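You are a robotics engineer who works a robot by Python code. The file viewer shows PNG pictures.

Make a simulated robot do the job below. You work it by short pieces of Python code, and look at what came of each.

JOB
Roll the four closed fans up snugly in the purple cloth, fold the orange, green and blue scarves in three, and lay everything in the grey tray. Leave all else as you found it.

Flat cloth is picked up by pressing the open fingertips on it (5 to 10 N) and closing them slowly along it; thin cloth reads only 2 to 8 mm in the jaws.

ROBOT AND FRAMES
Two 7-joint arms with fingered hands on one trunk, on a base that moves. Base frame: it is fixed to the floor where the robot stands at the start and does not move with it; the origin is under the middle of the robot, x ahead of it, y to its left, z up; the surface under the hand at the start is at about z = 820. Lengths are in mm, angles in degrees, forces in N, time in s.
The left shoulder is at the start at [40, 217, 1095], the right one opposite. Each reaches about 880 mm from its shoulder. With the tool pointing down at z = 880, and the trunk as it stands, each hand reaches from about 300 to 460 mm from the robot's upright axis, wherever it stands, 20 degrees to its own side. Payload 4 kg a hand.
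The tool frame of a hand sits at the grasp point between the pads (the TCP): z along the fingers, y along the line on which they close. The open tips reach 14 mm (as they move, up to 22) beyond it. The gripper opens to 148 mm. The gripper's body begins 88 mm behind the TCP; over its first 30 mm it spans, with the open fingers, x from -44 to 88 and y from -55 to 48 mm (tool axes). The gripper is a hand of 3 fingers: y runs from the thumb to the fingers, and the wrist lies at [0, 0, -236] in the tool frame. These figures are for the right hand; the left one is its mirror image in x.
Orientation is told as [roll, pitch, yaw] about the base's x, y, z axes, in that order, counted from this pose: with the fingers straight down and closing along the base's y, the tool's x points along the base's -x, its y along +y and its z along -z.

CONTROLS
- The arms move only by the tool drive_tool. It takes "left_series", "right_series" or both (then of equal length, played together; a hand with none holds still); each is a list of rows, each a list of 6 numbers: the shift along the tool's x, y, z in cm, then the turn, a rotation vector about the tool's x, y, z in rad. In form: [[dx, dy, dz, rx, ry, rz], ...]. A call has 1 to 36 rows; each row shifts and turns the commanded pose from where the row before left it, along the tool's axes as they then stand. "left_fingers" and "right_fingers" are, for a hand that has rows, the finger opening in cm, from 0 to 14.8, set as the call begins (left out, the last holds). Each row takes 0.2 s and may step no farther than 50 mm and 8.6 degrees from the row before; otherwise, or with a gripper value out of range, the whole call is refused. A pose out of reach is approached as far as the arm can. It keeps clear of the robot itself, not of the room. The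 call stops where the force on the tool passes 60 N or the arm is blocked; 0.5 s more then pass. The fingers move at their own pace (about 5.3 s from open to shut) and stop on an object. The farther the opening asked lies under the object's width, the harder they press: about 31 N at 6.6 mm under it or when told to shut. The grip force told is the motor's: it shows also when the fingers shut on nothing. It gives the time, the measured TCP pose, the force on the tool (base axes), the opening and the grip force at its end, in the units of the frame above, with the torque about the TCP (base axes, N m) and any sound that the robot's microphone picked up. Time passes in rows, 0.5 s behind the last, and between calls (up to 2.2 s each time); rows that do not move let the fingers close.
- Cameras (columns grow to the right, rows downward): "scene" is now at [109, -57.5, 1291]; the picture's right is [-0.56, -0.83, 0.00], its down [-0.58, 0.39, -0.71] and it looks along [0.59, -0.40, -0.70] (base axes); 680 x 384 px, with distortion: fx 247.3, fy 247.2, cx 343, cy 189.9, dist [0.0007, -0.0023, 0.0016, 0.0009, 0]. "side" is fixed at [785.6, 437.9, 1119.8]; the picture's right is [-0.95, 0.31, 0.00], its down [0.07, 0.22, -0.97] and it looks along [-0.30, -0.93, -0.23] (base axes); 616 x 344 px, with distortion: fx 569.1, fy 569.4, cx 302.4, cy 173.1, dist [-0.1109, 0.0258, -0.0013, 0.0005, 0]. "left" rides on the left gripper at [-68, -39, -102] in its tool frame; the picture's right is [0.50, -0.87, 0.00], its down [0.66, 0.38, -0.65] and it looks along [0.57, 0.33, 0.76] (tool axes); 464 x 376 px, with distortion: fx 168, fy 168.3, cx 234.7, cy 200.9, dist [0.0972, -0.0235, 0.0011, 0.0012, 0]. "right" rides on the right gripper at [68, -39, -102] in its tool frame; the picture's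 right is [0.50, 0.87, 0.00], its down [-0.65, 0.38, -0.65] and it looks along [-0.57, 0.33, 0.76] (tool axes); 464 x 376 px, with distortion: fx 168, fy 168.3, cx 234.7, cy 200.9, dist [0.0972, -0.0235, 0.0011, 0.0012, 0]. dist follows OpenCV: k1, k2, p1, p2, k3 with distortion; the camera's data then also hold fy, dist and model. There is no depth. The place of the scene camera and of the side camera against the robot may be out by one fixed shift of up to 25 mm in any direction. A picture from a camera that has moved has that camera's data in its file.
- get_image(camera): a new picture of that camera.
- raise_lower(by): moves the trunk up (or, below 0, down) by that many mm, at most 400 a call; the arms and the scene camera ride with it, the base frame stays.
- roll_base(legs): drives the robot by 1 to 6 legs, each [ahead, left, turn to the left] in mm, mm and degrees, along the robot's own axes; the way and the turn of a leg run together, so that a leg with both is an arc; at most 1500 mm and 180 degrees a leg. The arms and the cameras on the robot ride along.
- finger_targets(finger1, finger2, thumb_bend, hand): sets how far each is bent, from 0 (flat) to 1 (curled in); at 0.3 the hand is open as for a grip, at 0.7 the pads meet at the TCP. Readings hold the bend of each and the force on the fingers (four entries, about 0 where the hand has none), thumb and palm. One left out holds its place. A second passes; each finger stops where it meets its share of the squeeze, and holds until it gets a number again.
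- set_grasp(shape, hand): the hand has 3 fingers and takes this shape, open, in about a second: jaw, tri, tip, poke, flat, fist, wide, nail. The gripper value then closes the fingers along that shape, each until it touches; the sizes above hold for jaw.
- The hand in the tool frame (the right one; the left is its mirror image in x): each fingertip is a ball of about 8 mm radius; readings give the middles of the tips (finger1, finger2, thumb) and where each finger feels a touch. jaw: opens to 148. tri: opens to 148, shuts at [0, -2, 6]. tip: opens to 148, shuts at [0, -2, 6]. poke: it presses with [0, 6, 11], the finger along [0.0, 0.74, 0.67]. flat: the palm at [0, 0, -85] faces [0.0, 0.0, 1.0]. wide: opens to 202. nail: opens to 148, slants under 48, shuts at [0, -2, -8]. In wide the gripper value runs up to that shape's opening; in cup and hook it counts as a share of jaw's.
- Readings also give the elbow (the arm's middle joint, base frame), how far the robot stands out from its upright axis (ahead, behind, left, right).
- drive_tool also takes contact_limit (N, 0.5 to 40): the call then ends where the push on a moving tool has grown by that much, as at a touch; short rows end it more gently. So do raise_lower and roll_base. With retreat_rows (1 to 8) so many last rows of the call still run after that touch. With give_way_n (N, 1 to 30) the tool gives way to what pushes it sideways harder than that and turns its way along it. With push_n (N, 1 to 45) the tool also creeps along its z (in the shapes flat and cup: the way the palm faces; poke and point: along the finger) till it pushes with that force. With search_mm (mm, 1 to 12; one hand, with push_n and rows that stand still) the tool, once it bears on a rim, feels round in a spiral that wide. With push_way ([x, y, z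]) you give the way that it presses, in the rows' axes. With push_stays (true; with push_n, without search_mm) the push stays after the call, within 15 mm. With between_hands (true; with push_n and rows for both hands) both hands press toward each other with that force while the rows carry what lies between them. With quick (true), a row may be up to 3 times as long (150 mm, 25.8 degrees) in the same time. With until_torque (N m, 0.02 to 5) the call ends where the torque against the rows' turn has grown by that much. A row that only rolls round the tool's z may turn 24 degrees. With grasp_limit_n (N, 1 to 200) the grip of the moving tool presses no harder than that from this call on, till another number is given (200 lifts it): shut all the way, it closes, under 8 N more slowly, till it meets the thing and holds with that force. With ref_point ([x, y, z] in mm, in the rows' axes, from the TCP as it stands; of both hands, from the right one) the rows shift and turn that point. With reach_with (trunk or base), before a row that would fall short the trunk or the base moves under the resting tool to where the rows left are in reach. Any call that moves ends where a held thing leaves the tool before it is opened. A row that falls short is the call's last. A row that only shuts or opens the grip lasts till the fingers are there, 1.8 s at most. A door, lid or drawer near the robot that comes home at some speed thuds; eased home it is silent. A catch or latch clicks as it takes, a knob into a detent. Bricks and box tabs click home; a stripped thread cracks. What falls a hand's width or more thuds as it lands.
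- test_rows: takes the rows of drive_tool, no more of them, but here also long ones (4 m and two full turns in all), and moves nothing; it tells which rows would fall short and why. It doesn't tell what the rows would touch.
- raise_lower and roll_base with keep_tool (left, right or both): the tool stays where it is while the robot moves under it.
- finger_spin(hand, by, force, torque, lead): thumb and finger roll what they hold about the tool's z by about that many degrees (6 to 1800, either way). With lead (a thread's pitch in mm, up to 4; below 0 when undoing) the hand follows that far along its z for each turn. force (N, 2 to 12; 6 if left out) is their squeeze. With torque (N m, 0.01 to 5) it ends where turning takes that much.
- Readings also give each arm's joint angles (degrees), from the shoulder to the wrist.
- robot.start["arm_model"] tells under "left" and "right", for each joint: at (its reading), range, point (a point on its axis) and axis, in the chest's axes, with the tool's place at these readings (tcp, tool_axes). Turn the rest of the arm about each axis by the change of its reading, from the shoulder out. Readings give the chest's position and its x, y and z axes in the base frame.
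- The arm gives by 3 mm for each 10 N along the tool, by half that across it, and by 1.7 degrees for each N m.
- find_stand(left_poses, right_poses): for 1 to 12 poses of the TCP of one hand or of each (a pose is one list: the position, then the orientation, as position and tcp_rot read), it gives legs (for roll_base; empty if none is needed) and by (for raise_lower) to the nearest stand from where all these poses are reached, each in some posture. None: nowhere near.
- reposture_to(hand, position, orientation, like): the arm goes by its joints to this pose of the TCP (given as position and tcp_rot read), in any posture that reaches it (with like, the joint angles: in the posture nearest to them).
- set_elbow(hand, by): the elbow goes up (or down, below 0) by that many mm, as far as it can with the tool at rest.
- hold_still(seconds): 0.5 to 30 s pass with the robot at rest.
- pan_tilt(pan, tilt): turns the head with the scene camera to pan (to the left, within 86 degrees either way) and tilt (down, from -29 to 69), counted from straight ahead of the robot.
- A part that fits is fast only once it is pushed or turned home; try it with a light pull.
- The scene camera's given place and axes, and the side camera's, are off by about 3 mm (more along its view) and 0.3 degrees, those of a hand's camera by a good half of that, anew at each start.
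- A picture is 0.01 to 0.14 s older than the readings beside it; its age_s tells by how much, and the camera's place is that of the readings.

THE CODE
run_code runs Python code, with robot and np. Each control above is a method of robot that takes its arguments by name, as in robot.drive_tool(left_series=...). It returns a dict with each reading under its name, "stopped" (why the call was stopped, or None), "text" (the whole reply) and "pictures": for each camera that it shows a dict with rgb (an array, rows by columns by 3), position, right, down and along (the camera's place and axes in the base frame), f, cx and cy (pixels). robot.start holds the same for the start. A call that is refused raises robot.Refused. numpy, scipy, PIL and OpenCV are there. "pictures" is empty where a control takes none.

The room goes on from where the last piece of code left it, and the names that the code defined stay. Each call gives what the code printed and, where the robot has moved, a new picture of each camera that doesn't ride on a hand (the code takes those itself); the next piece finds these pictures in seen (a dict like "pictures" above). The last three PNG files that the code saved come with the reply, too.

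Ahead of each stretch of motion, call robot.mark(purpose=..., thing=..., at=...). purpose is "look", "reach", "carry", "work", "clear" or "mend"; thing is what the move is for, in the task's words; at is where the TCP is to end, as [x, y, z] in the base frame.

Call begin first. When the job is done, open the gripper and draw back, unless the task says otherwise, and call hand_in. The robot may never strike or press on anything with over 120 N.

Request:
begin()

```text
The code runs in /workdir/runs/start0.
clock: 0.0
left_position: [497.9, -59.7, 968.6]
left_tcp_rot: [0.0, 0.1, 0.0]
left_ft_force: [0.0, 0.0, 0.0]
left_wrist_torque: [0.0, 0.0, 0.0]
left_finger_gap: 148.0
left_gripper_force: 0.1
left_shape: jaw
left_bend: [0.3, 0.3, 0.3]
left_finger forces: [0.0, 0.0, 0.1, 0.0, 0.0, 0.0]
left_fingertips: [[-71.1, 41.6, 5.8], [71.2, 41.0, 5.1], [-0.7, -82.3, 6.0]]
left_joint angles: [107.7, 2.3, -95.9, 77.8, -106.2, 107.7, -50.0]
left_elbow: [390.0, 202.0, 1204.0]
right_position: [429.6, -456.2, 1061.0]
right_tcp_rot: [0.1, 0.0, 0.0]
right_ft_force: [0.0, 0.0, 0.0]
right_wrist_torque: [0.0, 0.0, 0.0]
right_finger_gap: 148.0
right_gripper_force: 0.0
right_shape: jaw
right_bend: [0.3, 0.3, 0.3]
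right_finger forces: [0.0, 0.0, 0.0, 0.1, 0.0, 0.0]
right_fingertips: [[70.7, 41.6, 6.1], [-71.2, 40.7, 5.7], [0.3, -82.3, 6.0]]
right_joint angles: [107.1, -8.2, 74.3, 91.5, 20.9, 136.2, -49.5]
right_elbow: [387.0, -193.0, 1210.0]
trunk travel left (down, up): [-265.0, 241.0]
robot x, y, heading: [0.2, 1.2, 0.2]
stands out: [590.0, 280.0, 280.0, 550.0]
chest position: [5.4, -1.2, 1094.2]
chest axes: [[1.0, 0.0, -0.005], [0.0, 1.0, 0.0011], [0.005, -0.0011, 1.0]]
head pan, tilt: [-34.2, 44.3]
at 0 s; pictures: scene, side
```

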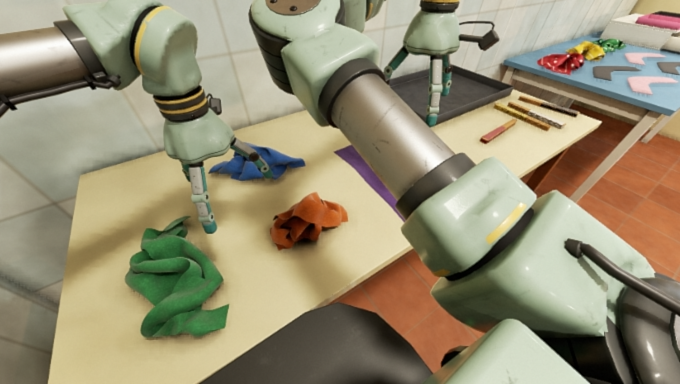

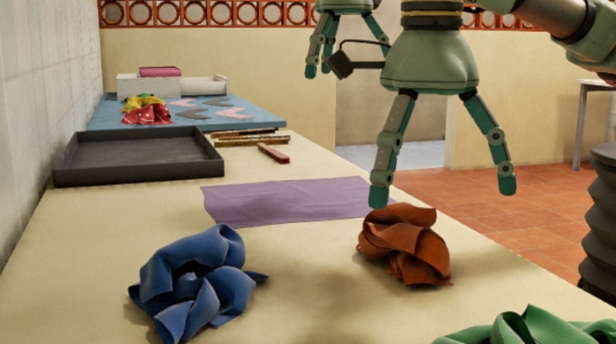

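```python
import numpy as np, cv2, json
from PIL import Image
print(robot.start.keys())
print(json.dumps(robot.start["arm_model"], default=str)[:3000])
P={}
for c in ["scene","side","left","right"]:
    r=robot.get_image(camera=c)
    P[c]=r["pictures"][c]
    print(c,{k:v for k,v in P[c].items() if k!='rgb'})
def save(p,name,s=2):
    im=p['rgb'] if isinstance(p,dict) else p
    Image.fromarray(cv2.resize(np.asarray(im),None,fx=s,fy=s,interpolation=cv2.INTER_CUBIC)).save(name)
save(P['scene'],'a.png');save(P['left'],'b.png');save(P['right'],'c.png')
print([m for m in dir(robot) if not m.startswith('_')])
```

```text
dict_keys(['stopped', 'text', 'clock', 'left_position', 'left_tcp_rot', 'left_ft_force', 'left_wrist_torque', 'left_finger_gap', 'left_gripper_force', 'left_shape', 'left_bend', 'left_finger forces', 'left_fingertips', 'left_joint angles', 'left_elbow', 'right_position', 'right_tcp_rot', 'right_ft_force', 'right_wrist_torque', 'right_finger_gap', 'right_gripper_force', 'right_shape', 'right_bend', 'right_finger forces', 'right_fingertips', 'right_joint angles', 'right_elbow', 'trunk travel left (down, up)', 'robot x, y, heading', 'stands out', 'chest position', 'chest axes', 'head pan, tilt', 'pictures', 'arm_model'])
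{"left": {"at": [107.74, 2.34, -95.94, 77.8, -106.19, 107.71, -50.03], "range": [[-66.0, 170.0], [-23.0, 147.0], [-147.0, 147.0], [2.0, 144.0], [-164.0, 164.0], [-164.0, 164.0], [-172.0, 172.0]], "point": [[34.6, 147.6, 0.8], [34.6, 217.8, 0.8], [138.7, 222.3, 34.6], [383.7, 202.9, 111.1], [435.1, 124.9, 119.2], [486.1, -57.0, 115.9], [486.6, -57.1, 60.9]], "axis": [[0.0, -1.0, 0.0011], [-0.3094, 0.0011, 0.9509], [-0.9501, -0.0411, -0.3091], [0.3037, 0.1023, -0.9473], [-0.2698, 0.9628, 0.0174], [0.5516, 0.665, 0.5036], [-0.0089, 0.0023, 1.0]], "slides": [false, false, false, false, false, false, false], "tcp": [488.2, -57.5, -119.8], "tool_axes": [[-1.0, -0.0004, -0.0089], [-0.0004, 1.0, -0.0023], [0.0089, -0.0023, -1.0]]}, "right": {"at": [107.11, -8.24, 74.32, 91.53, 20.94, 136.17, -49.49], "range": [[-66.0, 170.0], [-23.0, 147.0], [-147.0, 147.0], [2.0, 144.0], [-164.0, 164.0], [-164.0, 164.0], [-172.0, 172.0]], "point": [[34.6, -145.2, 1.2], [34.5, -215.3, 1.2], [138.0, -199.6, 33.6], [381.0, -191.5, 118.3], [411.7, -273.0, 153.4], [416.5, -453.5, 208.6], [417.1, -453.6, 153.6]], "axis": [[0.0, -1.0, 0.0011], [0.2989, -0.0011, -0.9543], [0.9444, 0.1436, 0.2957], [0.3247, -0.2685, -0.9069], [0.0255, -0.956, 0.2922], [0.568, -0.6588, -0.4933], [0.0106, -0.0013, -0.9999]], "slides": [false, false, false, false, false, false, false], "tcp": [419.0, -453.8, -27.1], "tool_axes": [[-0.9999, -0.0004, -0.0106], [-0.0004, 1.0, -0.0013], [0.0106, -0.0013, -0.9999]]}}
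scene {'position': array([ 109. ,  -57.5, 1291. ]), 'right': array([-0.5624, -0.8268,  0.0019]), 'down': array([-0.5808,  0.3935, -0.7126]), 'along': array([ 0.5885, -0.4019, -0.7016]), 'f': 247.3, 'cx': 343.0, 'cy': 189.9, 'fy': 247.2, 'dist': array([ 0.0007, -0.0023,  0.0016,  0.0009,  0.    ]), 'model': 'radial', 'age_s': 0.026}
side {'position': array([ 785.6,  437.9, 1119.8]), 'right': array([-0.9516,  0.3072,  0.    ]), 'down': array([ 0.0702,  0.2174, -0.9736]), 'along': array([-0.2991, -0.9265, -0.2285]), 'f': 569.1, 'cx': 302.4, 'cy': 173.1, 'fy': 569.4, 'dist': array([-0.1109,  0.0258, -0.0013,  0.0005,  0.    ]), 'model': 'radial', 'age_s': 0.027}
left {'position': array([ 564.8,  -98.7, 1071.1]), 'right': array([-0.5   , -0.866 ,  0.0017]), 'down': array([-0.6539,  0.3788,  0.6549]), 'along': array([-0.5679,  0.3264, -0.7557]), 'f': 168.0, 'cx': 234.7, 'cy': 200.9, 'fy': 168.3, 'dist': array([ 0.0972, -0.0235,  0.0011,  0.0012,  0.    ]), 'model': 'radial', 'age_s': 0.039}
right {'position': array([ 361.8, -495. , 1163.4]), 'right': array([-5.000e-01,  8.661e-01,  6.000e-04]), 'down': array([0.6555, 0.378 , 0.6539]), 'along': array([ 0.5659,  0.3273, -0.7566]), 'f': 168.0, 'cx': 234.7, 'cy': 200.9, 'fy': 168.3, 'dist': array([ 0.0972, -0.0235,  0.0011,  0.0012,  0.    ]), 'model': 'radial', 'age_s': 0.042}
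['Refused', 'start']
at 0 s; pictures: a.png, b.png, c.png
```

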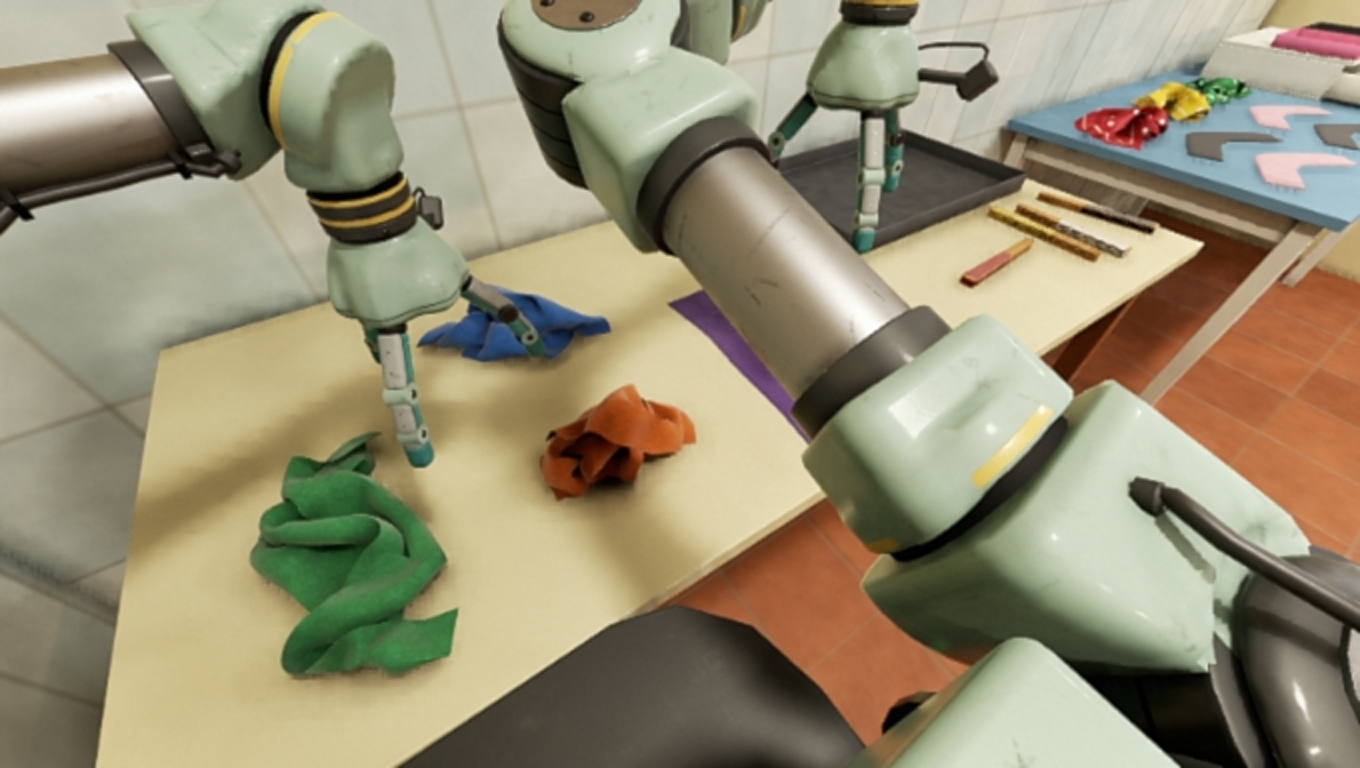

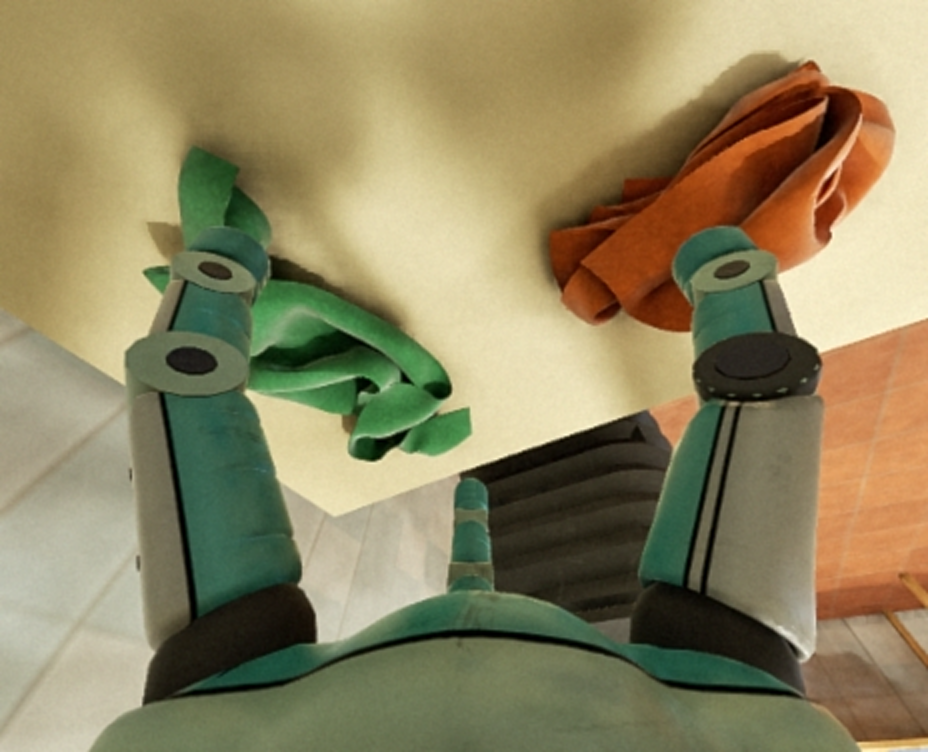

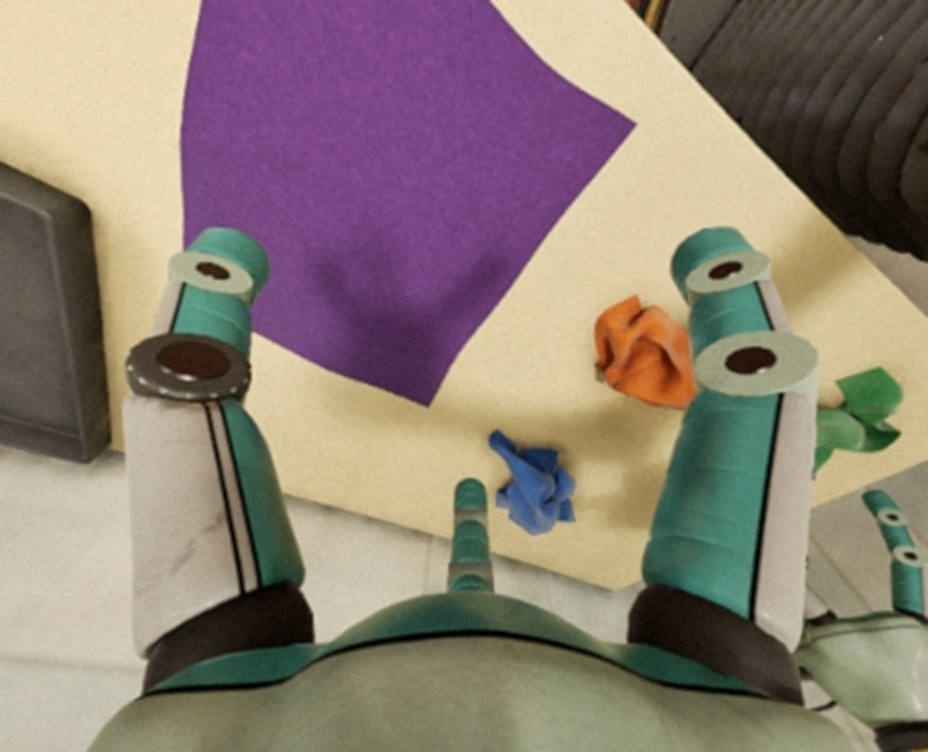

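```python
from scipy.spatial.transform import Rotation as Rot
def Kd(p):
    return np.array([[p['f'],0,p['cx']],[0,p.get('fy',p['f']),p['cy']],[0,0,1.]]), np.array(p.get('dist',np.zeros(5)),float)
def Rc(p):
    M=np.array([p['right'],p['down'],p['along']],float)
    u,s,vt=np.linalg.svd(M); return u@vt
def proj(p,X):
    X=np.asarray(X,float); sh=X.shape[:-1]
    Y=(X.reshape(-1,3)-p['position'])@Rc(p).T
    K,d=Kd(p)
    z=np.where(Y[:,2]>1e-3,Y[:,2],np.nan)
    x=Y[:,0]/z;y=Y[:,1]/z;r2=x*x+y*y
    rad=1+d[0]*r2+d[1]*r2**2+d[4]*r2**3
    xd=x*rad+2*d[2]*x*y+d[3]*(r2+2*x*x); yd=y*rad+d[2]*(r2+2*y*y)+2*d[3]*x*y
    uv=np.stack([K[0,0]*xd+K[0,2],K[1,1]*yd+K[1,2]],-1)
    lim=3.6 if p['f']<200 else (4 if p['f']<300 else 0.7)
    uv[r2>lim]=np.nan
    return uv.reshape(sh+(2,))
def ray(p,uv):
    K,d=Kd(p)
    n=cv2.undistortPointsIter(np.array(uv,float).reshape(-1,1,2),K,d,None,None,(cv2.TERM_CRITERIA_COUNT|cv2.TERM_CRITERIA_EPS,100,1e-9)).reshape(-1,2)
    v=np.c_[n,np.ones(len(n))]@Rc(p)
    return v/np.linalg.norm(v,axis=1)[:,None]
def bp(p,uv,z=820):
    v=ray(p,uv); t=(z-p['position'][2])/v[:,2]
    return (p['position']+v*t[:,None]).squeeze()
def tri(obs):
    A=np.zeros((3,3));b=np.zeros(3);L=[]
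    for p,uv in obs:
        v=ray(p,uv)[0];M=np.eye(3)-np.outer(v,v);A+=M;b+=M@p['position'];L.append((M,p['position']))
    X=np.linalg.solve(A,b)
    return X,[round(float(np.linalg.norm(M@(X-c))),1) for M,c in L]
def ortho(p,xr,yr,z=820,s=1.0,grid=50,name=None):
    # up = +x, left = +y
    xs=np.arange(xr[1],xr[0],-1/s);ys=np.arange(yr[1],yr[0],-1/s)
    X,Y=np.meshgrid(xs,ys,indexing='ij')
    uv=proj(p,np.stack([X,Y,np.full_like(X,z)],-1)); uv=np.nan_to_num(uv,nan=-50).astype(np.float32)
    im=cv2.remap(np.ascontiguousarray(p['rgb']),uv[...,0],uv[...,1],cv2.INTER_CUBIC)
    if grid:
        ov=im.copy()
        for x in range(int(np.ceil(xr[0]/grid))*grid,int(xr[1])+1,grid):
            r=int(round((xr[1]-x)*s));cv2.line(ov,(0,r),(im.shape[1],r),(0,255,255),1)
        for y in range(int(np.ceil(yr[0]/grid))*grid,int(yr[1])+1,grid):
            c=int(round((yr[1]-y)*s));cv2.line(ov,(c,0),(c,im.shape[0]),(0,255,255),1)
        im=cv2.addWeighted(ov,0.3,im,0.7,0)
        for x in range(int(np.ceil(xr[0]/grid))*grid,int(xr[1])+1,grid):
            r=int(round((xr[1]-x)*s));cv2.putText(im,str(x),(2,r-2),0,0.4,(255,0,0),1)
        for y in range(int(np.ceil(yr[0]/grid))*grid,int(yr[1])+1,grid):
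            c=int(round((yr[1]-y)*s));cv2.putText(im,str(y),(c+2,12),0,0.35,(255,0,0),1)
    if name: Image.fromarray(im).save(name)
    return im
ortho(P['scene'],(-100,950),(-1200,400),s=0.9,grid=100,name='a.png')
ortho(P['side'],(-100,950),(-1200,400),s=0.9,grid=100,name='b.png')
ortho(P['right'],(-100,950),(-1200,400),s=0.9,grid=100,name='c.png')
```

```text
at 0 s; pictures: a.png, b.png, c.png
```

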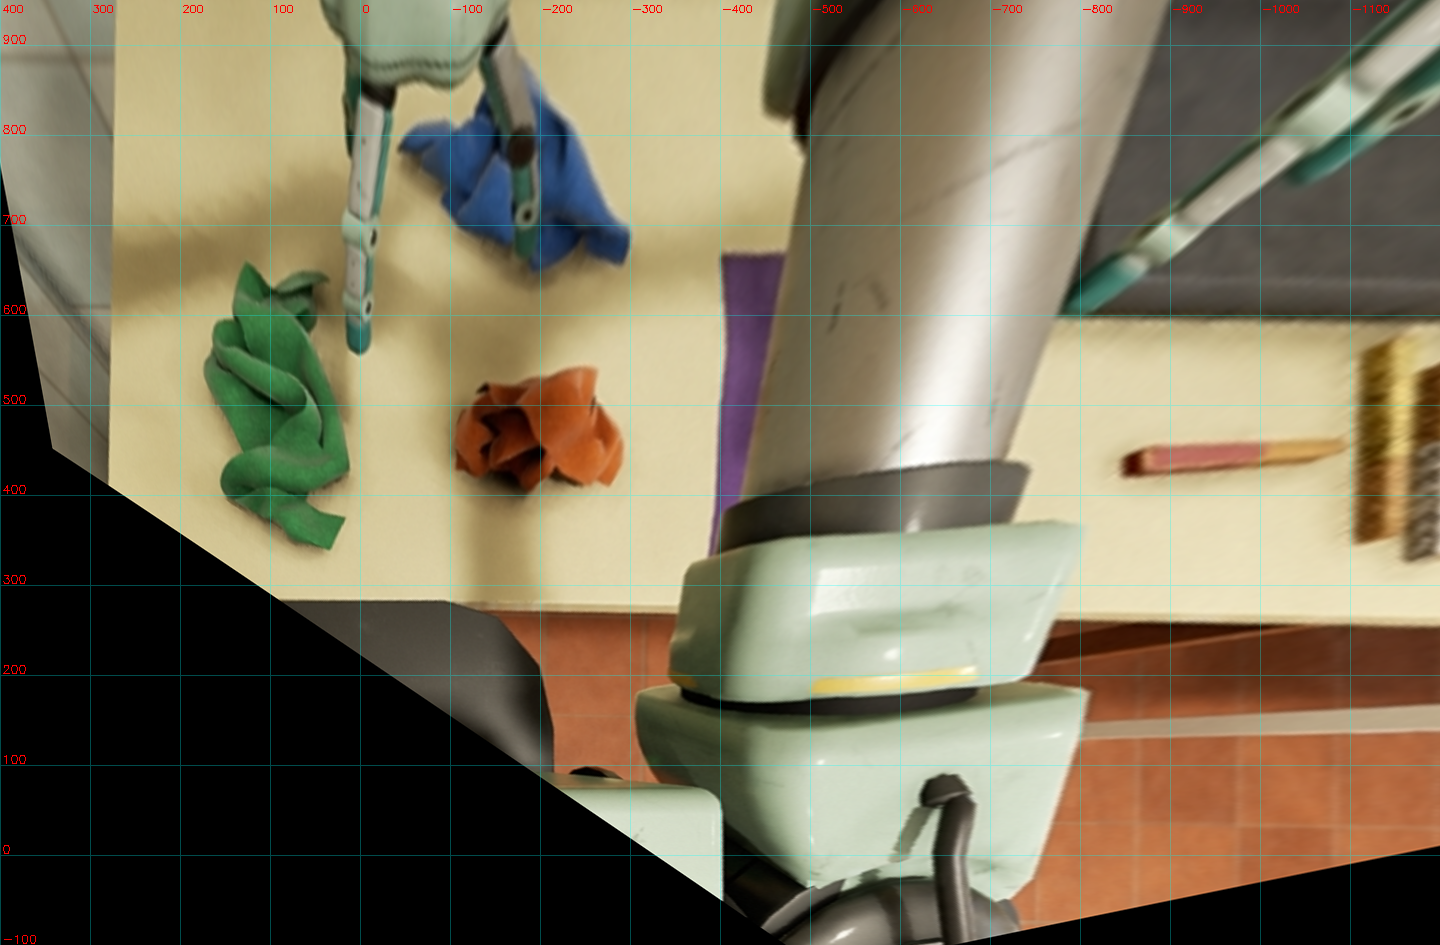

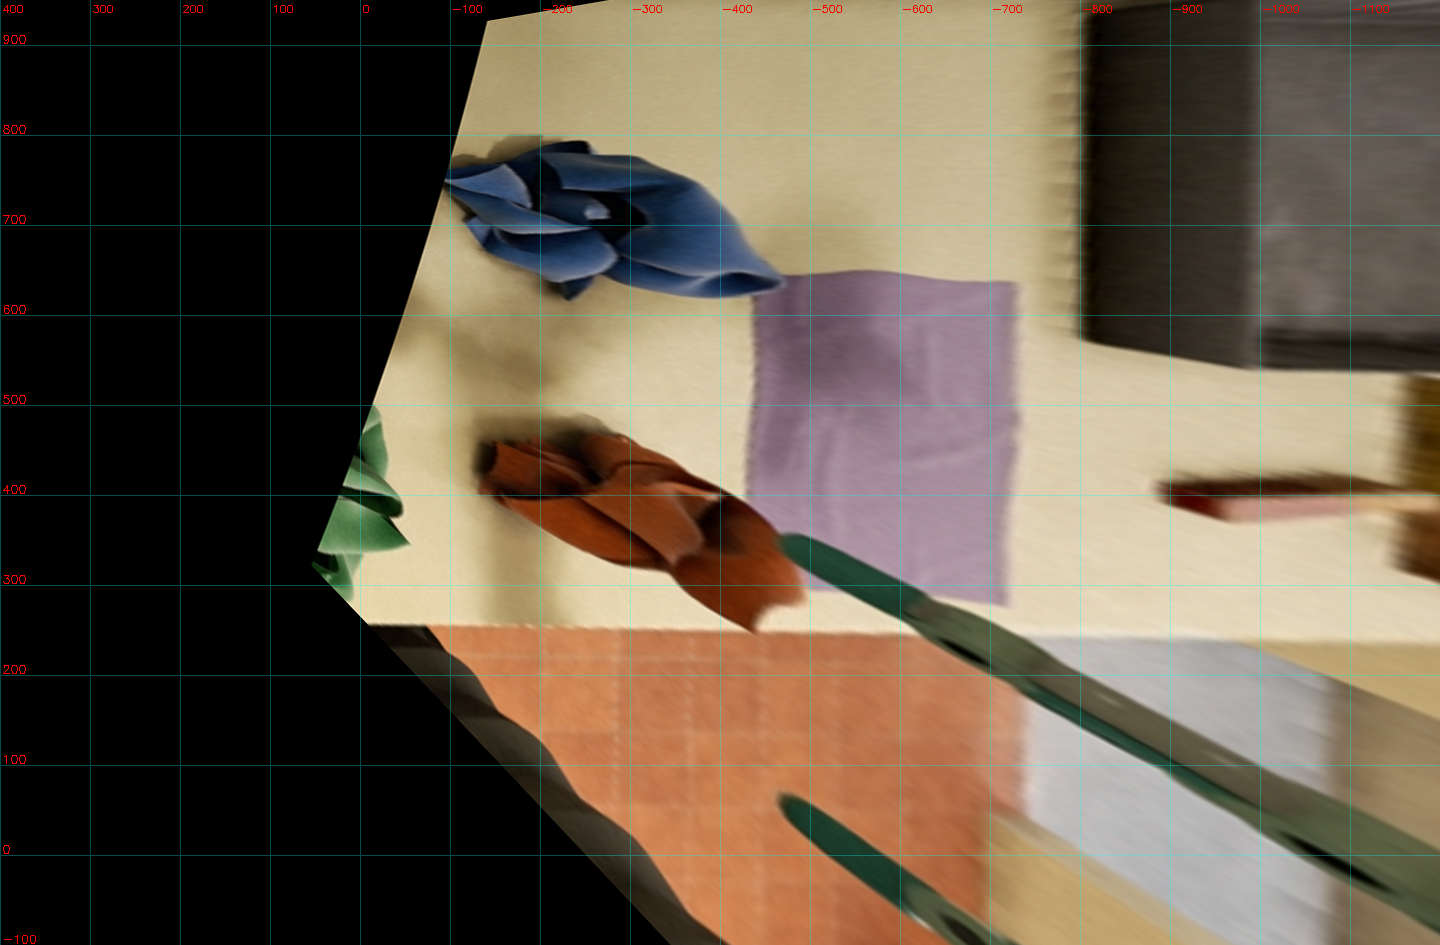

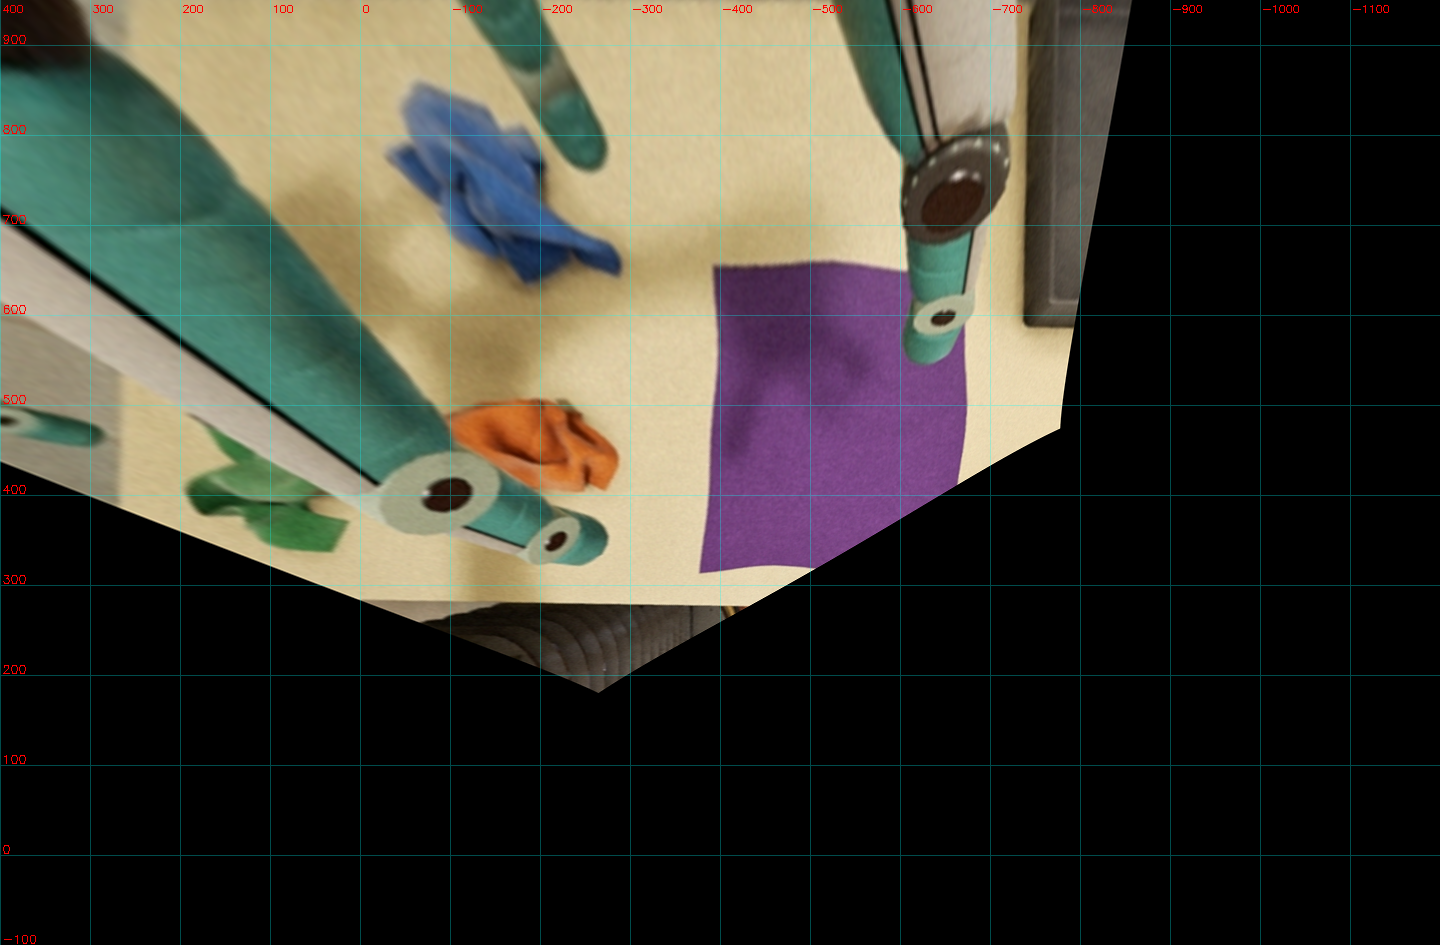

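```python
R0=np.diag([-1.,1,-1])
def rpy2R(rpy): return Rot.from_euler('xyz',rpy,degrees=True).as_matrix()@R0
def R2rpy(R): return Rot.from_matrix(R@R0.T).as_euler('xyz',degrees=True)
S=dict(robot.start)
def pose(h,r=None):
    r=r or S
    return np.array(r[h+'_position'],float),rpy2R(r[h+'_tcp_rot'])
def tips(h,r=None):
    r=r or S
    p,R=pose(h,r); return p+np.array(r[h+'_fingertips'])@R.T
def overlay(p,pts,name,s=3,crop=None,col=(255,0,0)):
    im=cv2.resize(np.ascontiguousarray(p['rgb']),None,fx=s,fy=s,interpolation=cv2.INTER_CUBIC)
    for X in pts:
        uv=proj(p,X)
        if np.isnan(uv).any(): continue
        d=np.linalg.norm(X-p['position'])
        c=((uv+0.5)*s-0.5)
        cv2.circle(im,(int(round(c[0])),int(round(c[1]))),max(2,int(8*p['f']/d*s)),col,1)
    if crop: im=im[crop[1]*s:crop[3]*s,crop[0]*s:crop[2]*s]
    Image.fromarray(im).save(name)
pts=list(tips('left'))+list(tips('right'))
print(np.round(pts,1))
for c in ['scene','side']: print(c,np.round(proj(P[c],np.array(pts)),1))
overlay(P['scene'],pts,'a.png',s=4,crop=(150,0,520,260))
overlay(P['side'],pts,'b.png',s=4,crop=(270,0,616,260))
overlay(P['right'],pts,'c.png',s=2)
AM=robot.start['arm_model']
def fk_chest(h,q,full=False):
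    m=AM[h]; R=np.eye(3);t=np.zeros(3);pts=[];axs=[]
    for i in range(7):
        a=np.array(m['axis'][i]);a=a/np.linalg.norm(a);p=np.array(m['point'][i])
        pts.append(R@p+t);axs.append(R@a)
        Ri=Rot.from_rotvec(a*np.radians(q[i]-m['at'][i])).as_matrix()
        t=R@(p-Ri@p)+t;R=R@Ri
    P_=R@np.array(m['tcp'])+t;RR=R@np.array(m['tool_axes']).T
    return (P_,RR,np.array(pts),np.array(axs)) if full else (P_,RR)
print(fk_chest('left',AM['left']['at']))
```

```text
[[ 569.   -18.1  962.7]
 [ 426.7  -18.7  963.6]
 [ 498.6 -142.   962.6]
 [ 358.9 -414.6 1055. ]
 [ 500.8 -415.5 1055.4]
 [ 429.3 -538.5 1054.9]]
scene [[194.5 181. ]
 [212.8 229.5]
 [268.  177.2]
 [426.7 126.3]
 [377.5  98.2]
 [441.1  96.6]]
side [[374.1 215. ]
 [502.  200.4]
 [384.2 179. ]
 [390.   80.6]
 [308.1  82. ]
 [324.   76.8]]
(array([ 488.2,  -57.5, -119.8]), array([[-1.0e+00, -4.0e-04,  8.9e-03],
       [-4.0e-04,  1.0e+00, -2.3e-03],
       [-8.9e-03, -2.3e-03, -1.0e+00]]))
at 0 s; pictures: a.png, b.png, c.png
```

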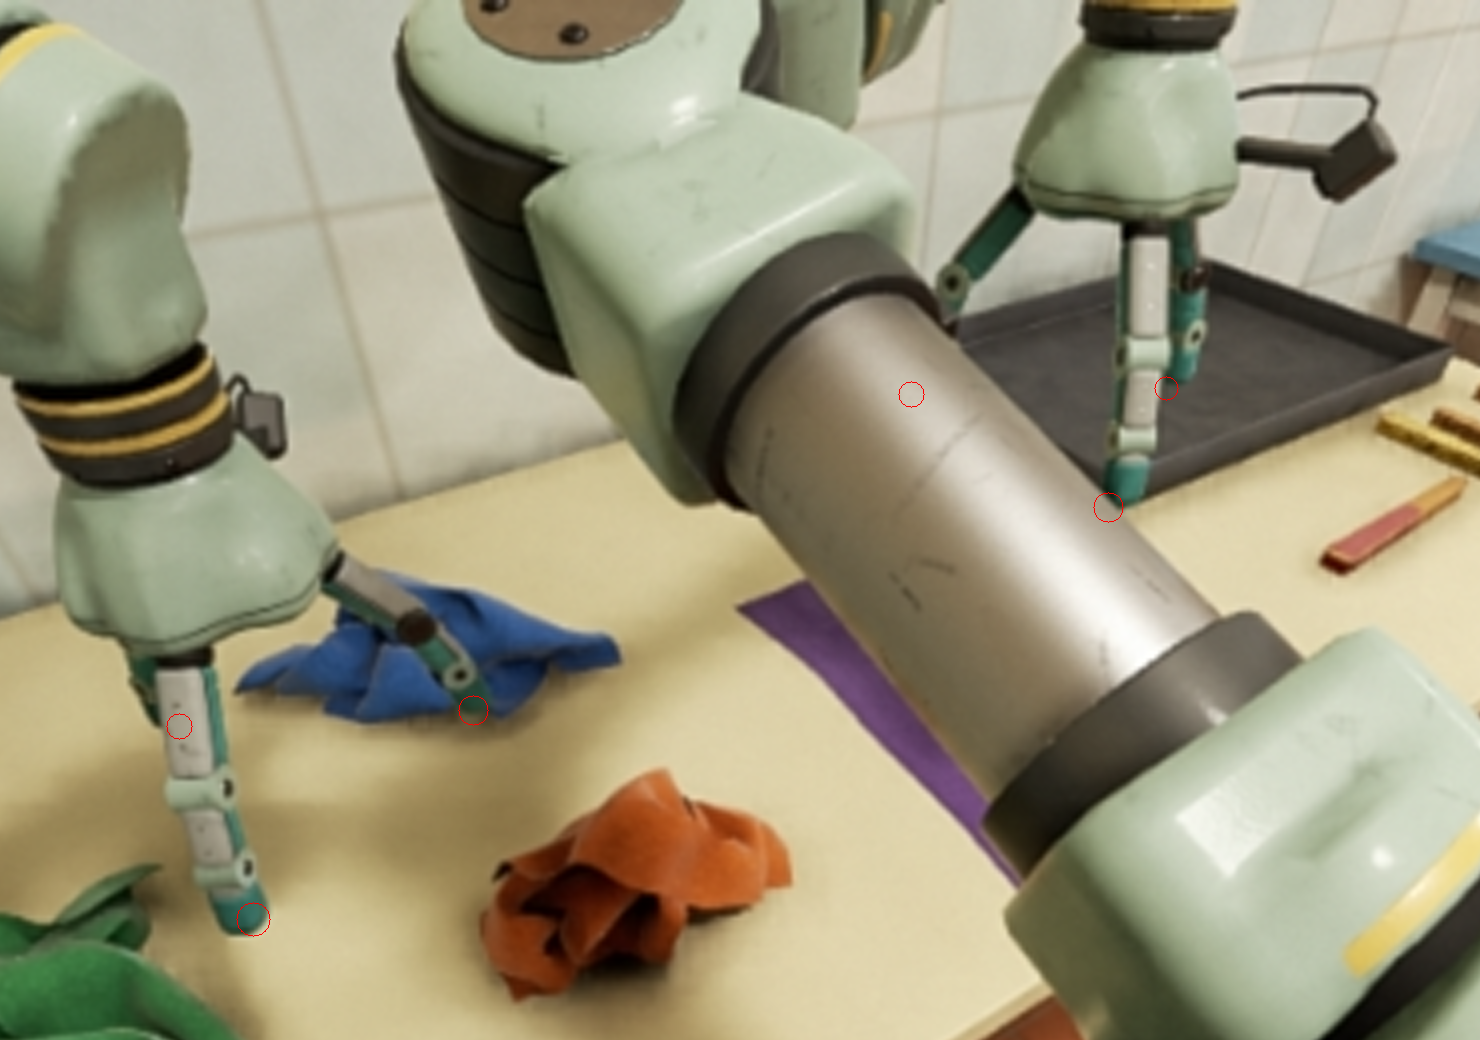

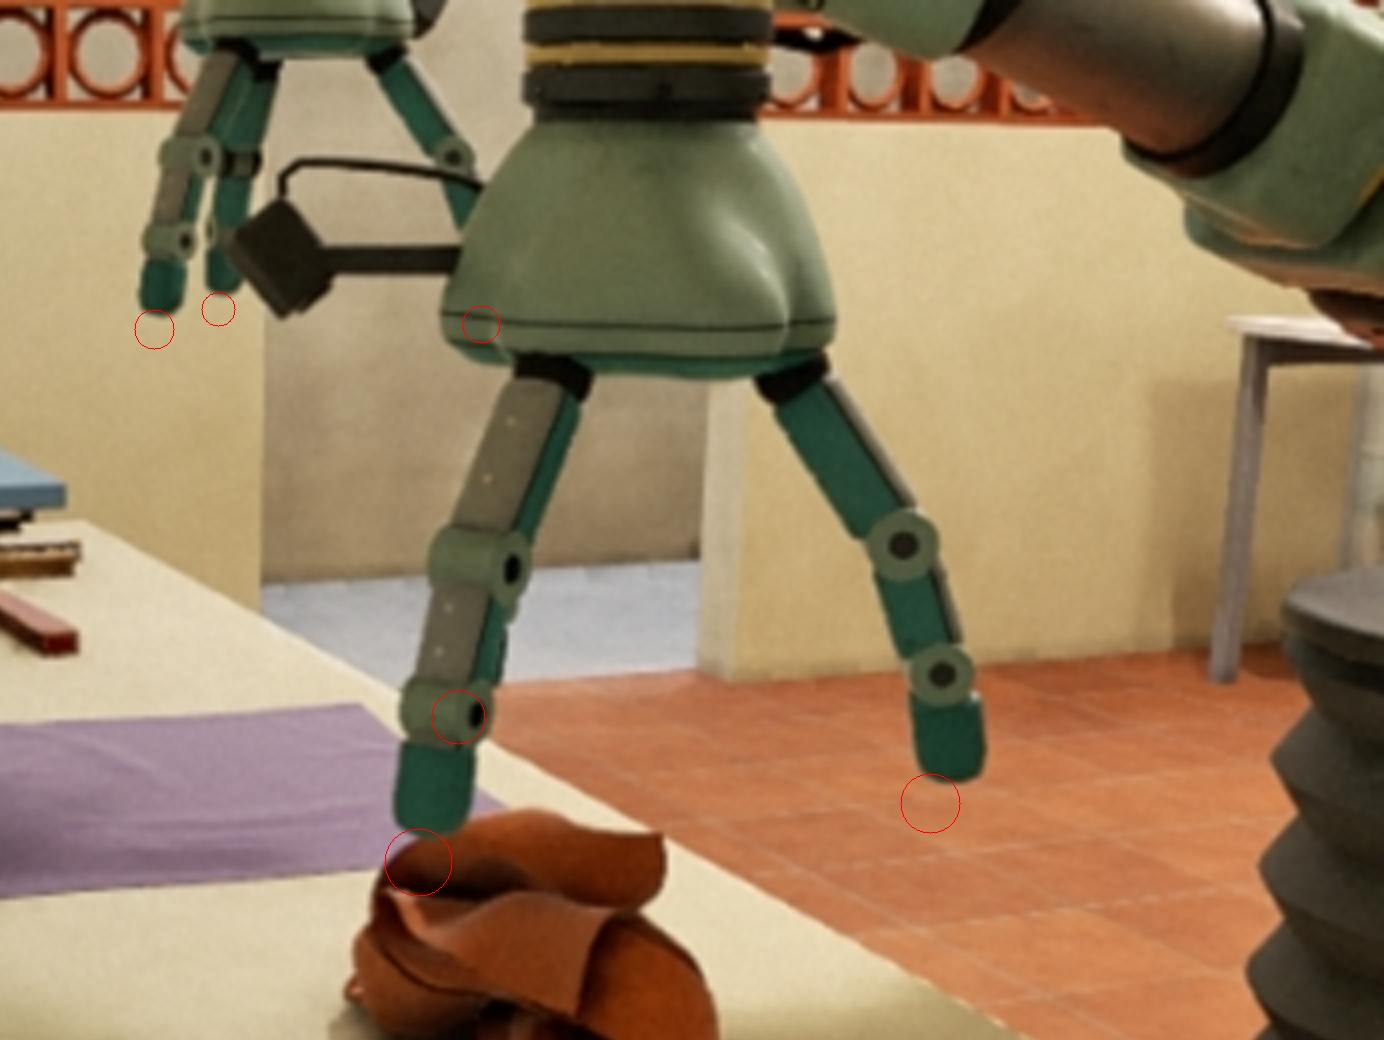

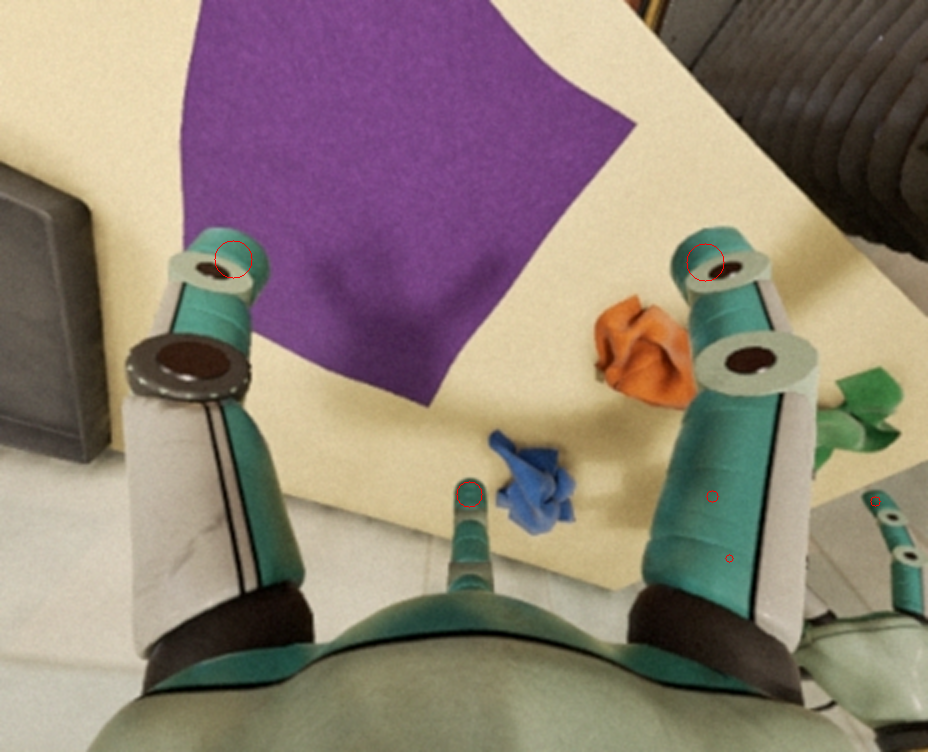

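```python
from scipy.optimize import least_squares
CAL={c:np.zeros(6) for c in ['scene','side','left','right']}
def cal(p,c,x=None,heading=0.):
    x=CAL[c] if x is None else x
    q=dict(p); M=Rc(p)
    dR=Rot.from_rotvec(np.radians(x[3:6])).as_matrix()
    M2=dR@M
    q['right'],q['down'],q['along']=M2
    if c in('left','right'): q['position']=p['position']+x[:3]@M
    else: q['position']=p['position']+x[:3]
    return q
TL,TR=tips('left'),tips('right')
OBS=[('side',P['side'],TL[0],(378,200.4)),('side',P['side'],TL[1],(506.5,186.8)),('side',P['side'],TR[1],(310,73)),('side',P['side'],TR[2],(325.5,68.4)),
('scene',P['scene'],TL[1],(210.8,228)),('scene',P['scene'],TL[2],(268.6,175.5)),('scene',P['scene'],TR[0],(431.4,121.4)),('scene',P['scene'],TR[2],(445.4,91.4))]
h2=lambda u,v:((u+.5)/2-.5,(v+.5)/2-.5)
TIE=[[('scene',P['scene'],h2(668,303)),('right',P['right'],h2(428,407)),('side',P['side'],(216,227.5))],
     [('right',P['right'],h2(637,124))],
     [('scene',P['scene'],h2(451,655)),('right',P['right'],h2(879,367)),('left',P['left'],h2(195,147))],
     [('scene',P['scene'],h2(160,350)),('right',P['right'],h2(612,592))]]
TIE=[t for t in TIE if len(t)>1]
cams=['scene','side','left','right']
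def fit(OBS,TIE,verbose=True):
    def res(v):
        X={c:v[6*i:6*i+6] for i,c in enumerate(cams)};zt=v[24];r=[]
        for c,p,Q,uv in OBS: r+=list((proj(cal(p,c,X[c]),Q)-uv)/0.8)
        for k,t in enumerate(TIE):
            Q=np.r_[v[25+2*k:27+2*k],zt+1]
            for c,p,uv in t: r+=list(np.nan_to_num(proj(cal(p,c,X[c]),Q)-uv,nan=50)/0.8)
        for c in cams:
            r+=list(X[c][:3]/(15 if c in('scene','side') else 1.5))+list(X[c][3:]/(0.3 if c in('scene','side') else 0.2))
        r.append((zt-ZT0)/ZTS)
        return np.array(r)
    v0=np.r_[np.zeros(24),820]
    for t in TIE: v0=np.r_[v0,bp(t[0][1],t[0][2])[:2]]
    s=least_squares(res,v0,loss='soft_l1')
    for i,c in enumerate(cams): CAL[c]=s.x[6*i:6*i+6]
    if verbose: print({c:np.round(CAL[c],2) for c in cams},np.round(s.x[24:],1),np.round(s.fun[:-25],1))
    return s
ZT0,ZTS=820,8
fit(OBS,TIE)
def ik(h,p,R,q0,iters=60,margin=3):
    q=np.array(q0,float);rg=np.array(AM[h]['range']);lo=rg[:,0]+margin;hi=rg[:,1]-margin
    for it in range(iters):
        P_,RR,pts,axs=fk_chest(h,q,True)
        e=np.r_[(p-P_)/300,Rot.from_matrix(R@RR.T).as_rotvec()]
        if np.linalg.norm(e)<1e-3: break
        J=np.r_[np.cross(axs,P_-pts).T/300,axs.T]
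        act=np.ones(7,bool)
        for _ in range(3):
            Ja=J*act
            dq=Ja.T@np.linalg.solve(Ja@Ja.T+1e-3*np.eye(6),e)
            bad=((q<=lo+1e-6)&(dq<0))|((q>=hi-1e-6)&(dq>0))
            if not (bad&act).any(): break
            act&=~bad
        n=np.abs(dq).max()
        if n>0.3: dq*=0.3/n
        q=np.clip(q+np.degrees(dq),lo,hi)
    return q,np.linalg.norm(e)
for cz in [1000,1094,1200,1300]:
    print('chest z',cz)
    for x in range(800,250,-100):
        row=''
        for y in range(300,-701,-100):
            q,e=ik('right',np.array([x-5,y,835-cz]),rpy2R([0,0,0]),AM['right']['at'])
            row+=' o' if e<3e-3 else ' .'
        print(x,row)
```

```text
{'scene': array([  8.11,   0.36, -12.97,  -0.03,  -0.  ,  -0.35]), 'side': array([  4.12,  -1.25, -13.34,   0.1 ,  -0.1 ,   0.12]), 'left': array([ 2.77,  2.81, -0.08,  0.22, -0.22,  0.01]), 'right': array([-0.9 ,  0.89,  0.37,  0.18,  0.2 , -0.03])} [ 819.4  659.5 -393.8  342.8   31.8  980.6  261.4] [ 1.00e-01 -3.00e-01 -4.00e-01  2.00e-01  0.00e+00 -8.00e-01  2.00e-01
 -1.00e-01  8.00e-01  1.00e+00 -4.00e-01 -7.00e-01  2.00e-01 -1.00e-01
 -2.00e-01  2.00e-01  3.00e-01  2.00e-01 -7.00e-01  2.00e-01  2.00e-01
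  2.50e+00 -6.00e-01 -2.00e-01 -4.00e-01  5.00e-01  1.68e+02  1.75e+02
  1.00e-01 -4.00e-01  5.00e-01  1.00e-01]
chest z 1000
800  . . . . . . . . . . .
700  . . . . . . . . . . .
600  . . . o . . o o o . .
500  . . . . . . . o o o .
400  . . . . . . . o o o o
300  . . . . . . . o o o o
chest z 1094
800  . . . . . . . . . . .
700  . . . . . . . . . . .
600  . . . . . . o o o . .
500  . . o . . . . o o o .
400  . . . . . . . o o o o
300  . . . . . . . o o o o
chest z 1200
800  . . . . . . . . . . .
700  . . . . . . . . . . .
600  . . . o o o o o o . .
500  . . o . . . o o o o .
400  . . . . . . . o o o o
300  . . . . . . . o o o o
chest z 1300
800  . . . . . . . . . . .
700  . . . . . . . . . . .
600  . . . o o o o o . . .
500  . . o o o o o o o o .
400  . . o o o o o o o o o
300  . . . . . . . o o o o
at 0 s; pictures: none, as the robot has not moved
```

```python
TIE[1][2]=('left',P['left'],h2(471,435))
print(bp(P['left'],h2(470,407)),bp(P['left'],h2(471,435)),bp(P['right'],h2(879,367)),bp(P['right'],h2(836,380)))
fit(OBS,TIE)
def rotm(a,t):
    x,y,z=a;c=np.cos(t);s=np.sin(t);C=1-c
    return np.array([[c+x*x*C,x*y*C-z*s,x*z*C+y*s],[y*x*C+z*s,c+y*y*C,y*z*C-x*s],[z*x*C-y*s,z*y*C+x*s,c+z*z*C]])
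_AM={h:(np.array(AM[h]['axis'])/np.linalg.norm(AM[h]['axis'],axis=1)[:,None],np.array(AM[h]['point']),np.array(AM[h]['at']),np.array(AM[h]['tcp']),np.array(AM[h]['tool_axes']).T) for h in AM}
def fk_chest(h,q,full=False):
    A,Pp,at,tcp,TA=_AM[h]; R=np.eye(3);t=np.zeros(3);pts=[];axs=[]
    d=np.radians(np.array(q)-at)
    for i in range(7):
        a=A[i];p=Pp[i]
        pts.append(R@p+t);axs.append(R@a)
        Ri=rotm(a,d[i])
        t=R@(p-Ri@p)+t;R=R@Ri
    P_=R@tcp+t;RR=R@TA
    return (P_,RR,np.array(pts),np.array(axs)) if full else (P_,RR)
rng=np.random.default_rng(0)
import time
t0=time.time()
for cz in [1094,1200,1300]:
    print('chest z',cz)
    for x in range(700,250,-100):
        row=''
        for y in range(200,-701,-100):
            best=None
            for k in range(6):
                q0=np.array(AM['right']['at'])+(rng.normal(size=7)*35 if k else 0)
                rg=np.array(AM['right']['range']);q0=np.clip(q0,rg[:,0]+4,rg[:,1]-4)
                q,e=ik('right',np.array([x-5,y,835-cz]),rpy2R([0,0,0]),q0,iters=40)
                if e<3e-3: best=q;break
            row+=' %5d'%best[6] if best is not None else '     .'
        print(x,row)
print(time.time()-t0)
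for h in AM:
    print(h,np.round(fk_chest(h,np.zeros(7),True)[2]),np.round(fk_chest(h,np.zeros(7),True)[3],2),np.round(fk_chest(h,np.zeros(7))[1],2))
```

```text
[370.68492325  12.76663551 820.        ] [335.18320539  32.01402852 820.        ] [337.89052285  32.21635982 820.        ] [370.34415256  12.89435146 820.        ]
{'scene': array([  7.17,  -0.26, -13.66,  -0.12,   0.07,  -0.24]), 'side': array([  3.29,  -2.67, -14.41,   0.04,  -0.11,   0.14]), 'left': array([-0.03, -0.24,  0.02, -0.03,  0.  , -0.  ]), 'right': array([-0.35,  1.  , -0.32,  0.18, -0.01,  0.04])} [ 822.6  658.4 -392.2  339.4   29.7  973.4  259.9] [-0.1 -0.2 -0.1  0.3 -0.3 -0.7  0.   0.   0.3  0.6 -0.6 -0.9  0.1  0.
 -0.1  0.4  0.1 -0.3 -0.9  1.   0.6  0.7  0.1  0.1  0.1  0.1 -0.  -0.2
  0.1 -0.4  0.6 -0. ]
chest z 1094
700      .     .     .     .     .     .     .     .     .     .
600      .     .     .     .     .    -9    -9     1     .     .
500      .    82     .     .     .    12   -34   -34   -24     .
400      .     .     .     .     .     .   -51   -52   -48   -35
300      .     .     .     .     .     .   -69   -69   -65   -55
chest z 1200
700      .     .     .     .     .     .     .     .     .     .
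600      .     .    59    34    21     9     8    20     .     .
500      .    69     .     .     .   -26   -22   -20    -9     .
400      .    92     .     .     .   -17   -42   -44   -38   -21
300      .  -167     .     .     .   -47   -61   -63   -58   -47
chest z 1300
700      .     .     .     .     .     .     .     .     .     .
600      .     .    78    53    41    29    28     .     .     .
500      .    88    56    33    21    10    -2    -1    13     .
400      .    73    40    16    -2   -16   -24   -26   -20     6
300      .    59     .     .     .   -47   -44   -47   -43   -30
4.27726149559021
left [[  35.  148.    1.]
 [  35.  218.    1.]
 [  35.  218. -109.]
 [  67.  217. -364.]
 [  37.  217. -453.]
 [  38.  217. -642.]
 [  38.  217. -697.]] [[ 0.   -1.    0.  ]
 [ 1.    0.    0.  ]
 [-0.    0.    1.  ]
 [ 0.   -1.    0.  ]
 [-0.    0.    1.  ]
 [-0.   -0.87  0.5 ]
 [-0.    0.    1.  ]] [[-0.  1.  0.]
 [ 1.  0. -0.]
 [-0.  0. -1.]]
right [[  35. -145.    1.]
 [  35. -215.    1.]
 [  35. -215. -108.]
 [  66. -216. -364.]
 [  37. -216. -453.]
 [  38. -216. -642.]
 [  38. -216. -697.]] [[ 0.   -1.    0.  ]
 [-1.   -0.   -0.  ]
 [ 0.   -0.   -1.  ]
 [ 0.   -1.    0.  ]
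 [ 0.01 -0.   -1.  ]
 [ 0.   -0.87 -0.5 ]
 [ 0.   -0.   -1.  ]] [[-0.  1.  0.]
 [ 1.  0. -0.]
 [-0.  0. -1.]]
at 0 s; pictures: none, as the robot has not moved
```

```python
ZT=821.
C={c:cal(P[c],c) for c in P}
ortho(C['scene'],(100,1100),(-2000,-600),z=ZT,s=1.0,grid=100,name='a.png')
ortho(C['side'],(100,1100),(-2000,-600),z=ZT,s=1.0,grid=100,name='b.png')
def crop(p,box,name,s=4,step=20):
    x0,y0,x1,y1=box
    im=cv2.resize(np.ascontiguousarray(p['rgb'][y0:y1,x0:x1]),None,fx=s,fy=s,interpolation=cv2.INTER_CUBIC)
    if step:
        for x in range((x0//step+1)*step,x1,step):
            c=int((x-x0+.5)*s);cv2.line(im,(c,0),(c,8),(255,0,0),1);cv2.putText(im,str(x),(c-10,20),0,0.4,(255,0,0),1)
        for y in range((y0//step+1)*step,y1,step):
            c=int((y-y0+.5)*s);cv2.line(im,(0,c),(8,c),(255,0,0),1);cv2.putText(im,str(y),(10,c+4),0,0.4,(255,0,0),1)
    if name: Image.fromarray(im).save(name)
    return im
crop(P['side'],(40,100,330,230),'c.png',s=5)
print(bp(C['side'],[(290,130),(334,153),(400,189),(500,243),(570,285)],ZT))
print(bp(C['scene'],[h2(1203,243),h2(1045,352),h2(822,497),h2(660,603)],ZT))
print(bp(C['right'],[h2(630,0),h2(800,190),h2(925,315)],ZT))
print(bp(C['left'],[h2(335,515),h2(640,412),h2(925,320)],ZT))
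print('column',tri([(C['scene'],h2(748,627)),(C['left'],h2(648,411))]))
```

```text
[[  267.14569076 -1300.76208964   821.        ]
 [  268.54382706  -903.93599625   821.        ]
 [  274.9237816   -527.61833182   821.        ]
 [  278.41995809  -207.16584763   821.        ]
 [  288.85607196   -54.63195879   821.        ]]
[[  264.07479236 -1307.257874     821.        ]
 [  265.27051231  -764.5098565    821.        ]
 [  273.82993915  -338.35163479   821.        ]
 [  277.61312543  -137.90790478   821.        ]]
[[ 276.71628653 -427.28405283  821.        ]
 [ 281.76956007 -225.53102141  821.        ]
 [ 285.34875389   -2.54099867  821.        ]]
[[ 295.53506678  265.1044541   821.        ]
 [ 282.47225752 -129.69207412  821.        ]
 [ 277.21420504 -328.03283547  821.        ]]
column (array([ 226.40005497, -171.1376017 ,  783.87224672]), [29.0, 29.0])
at 0 s; pictures: a.png, b.png, c.png
```

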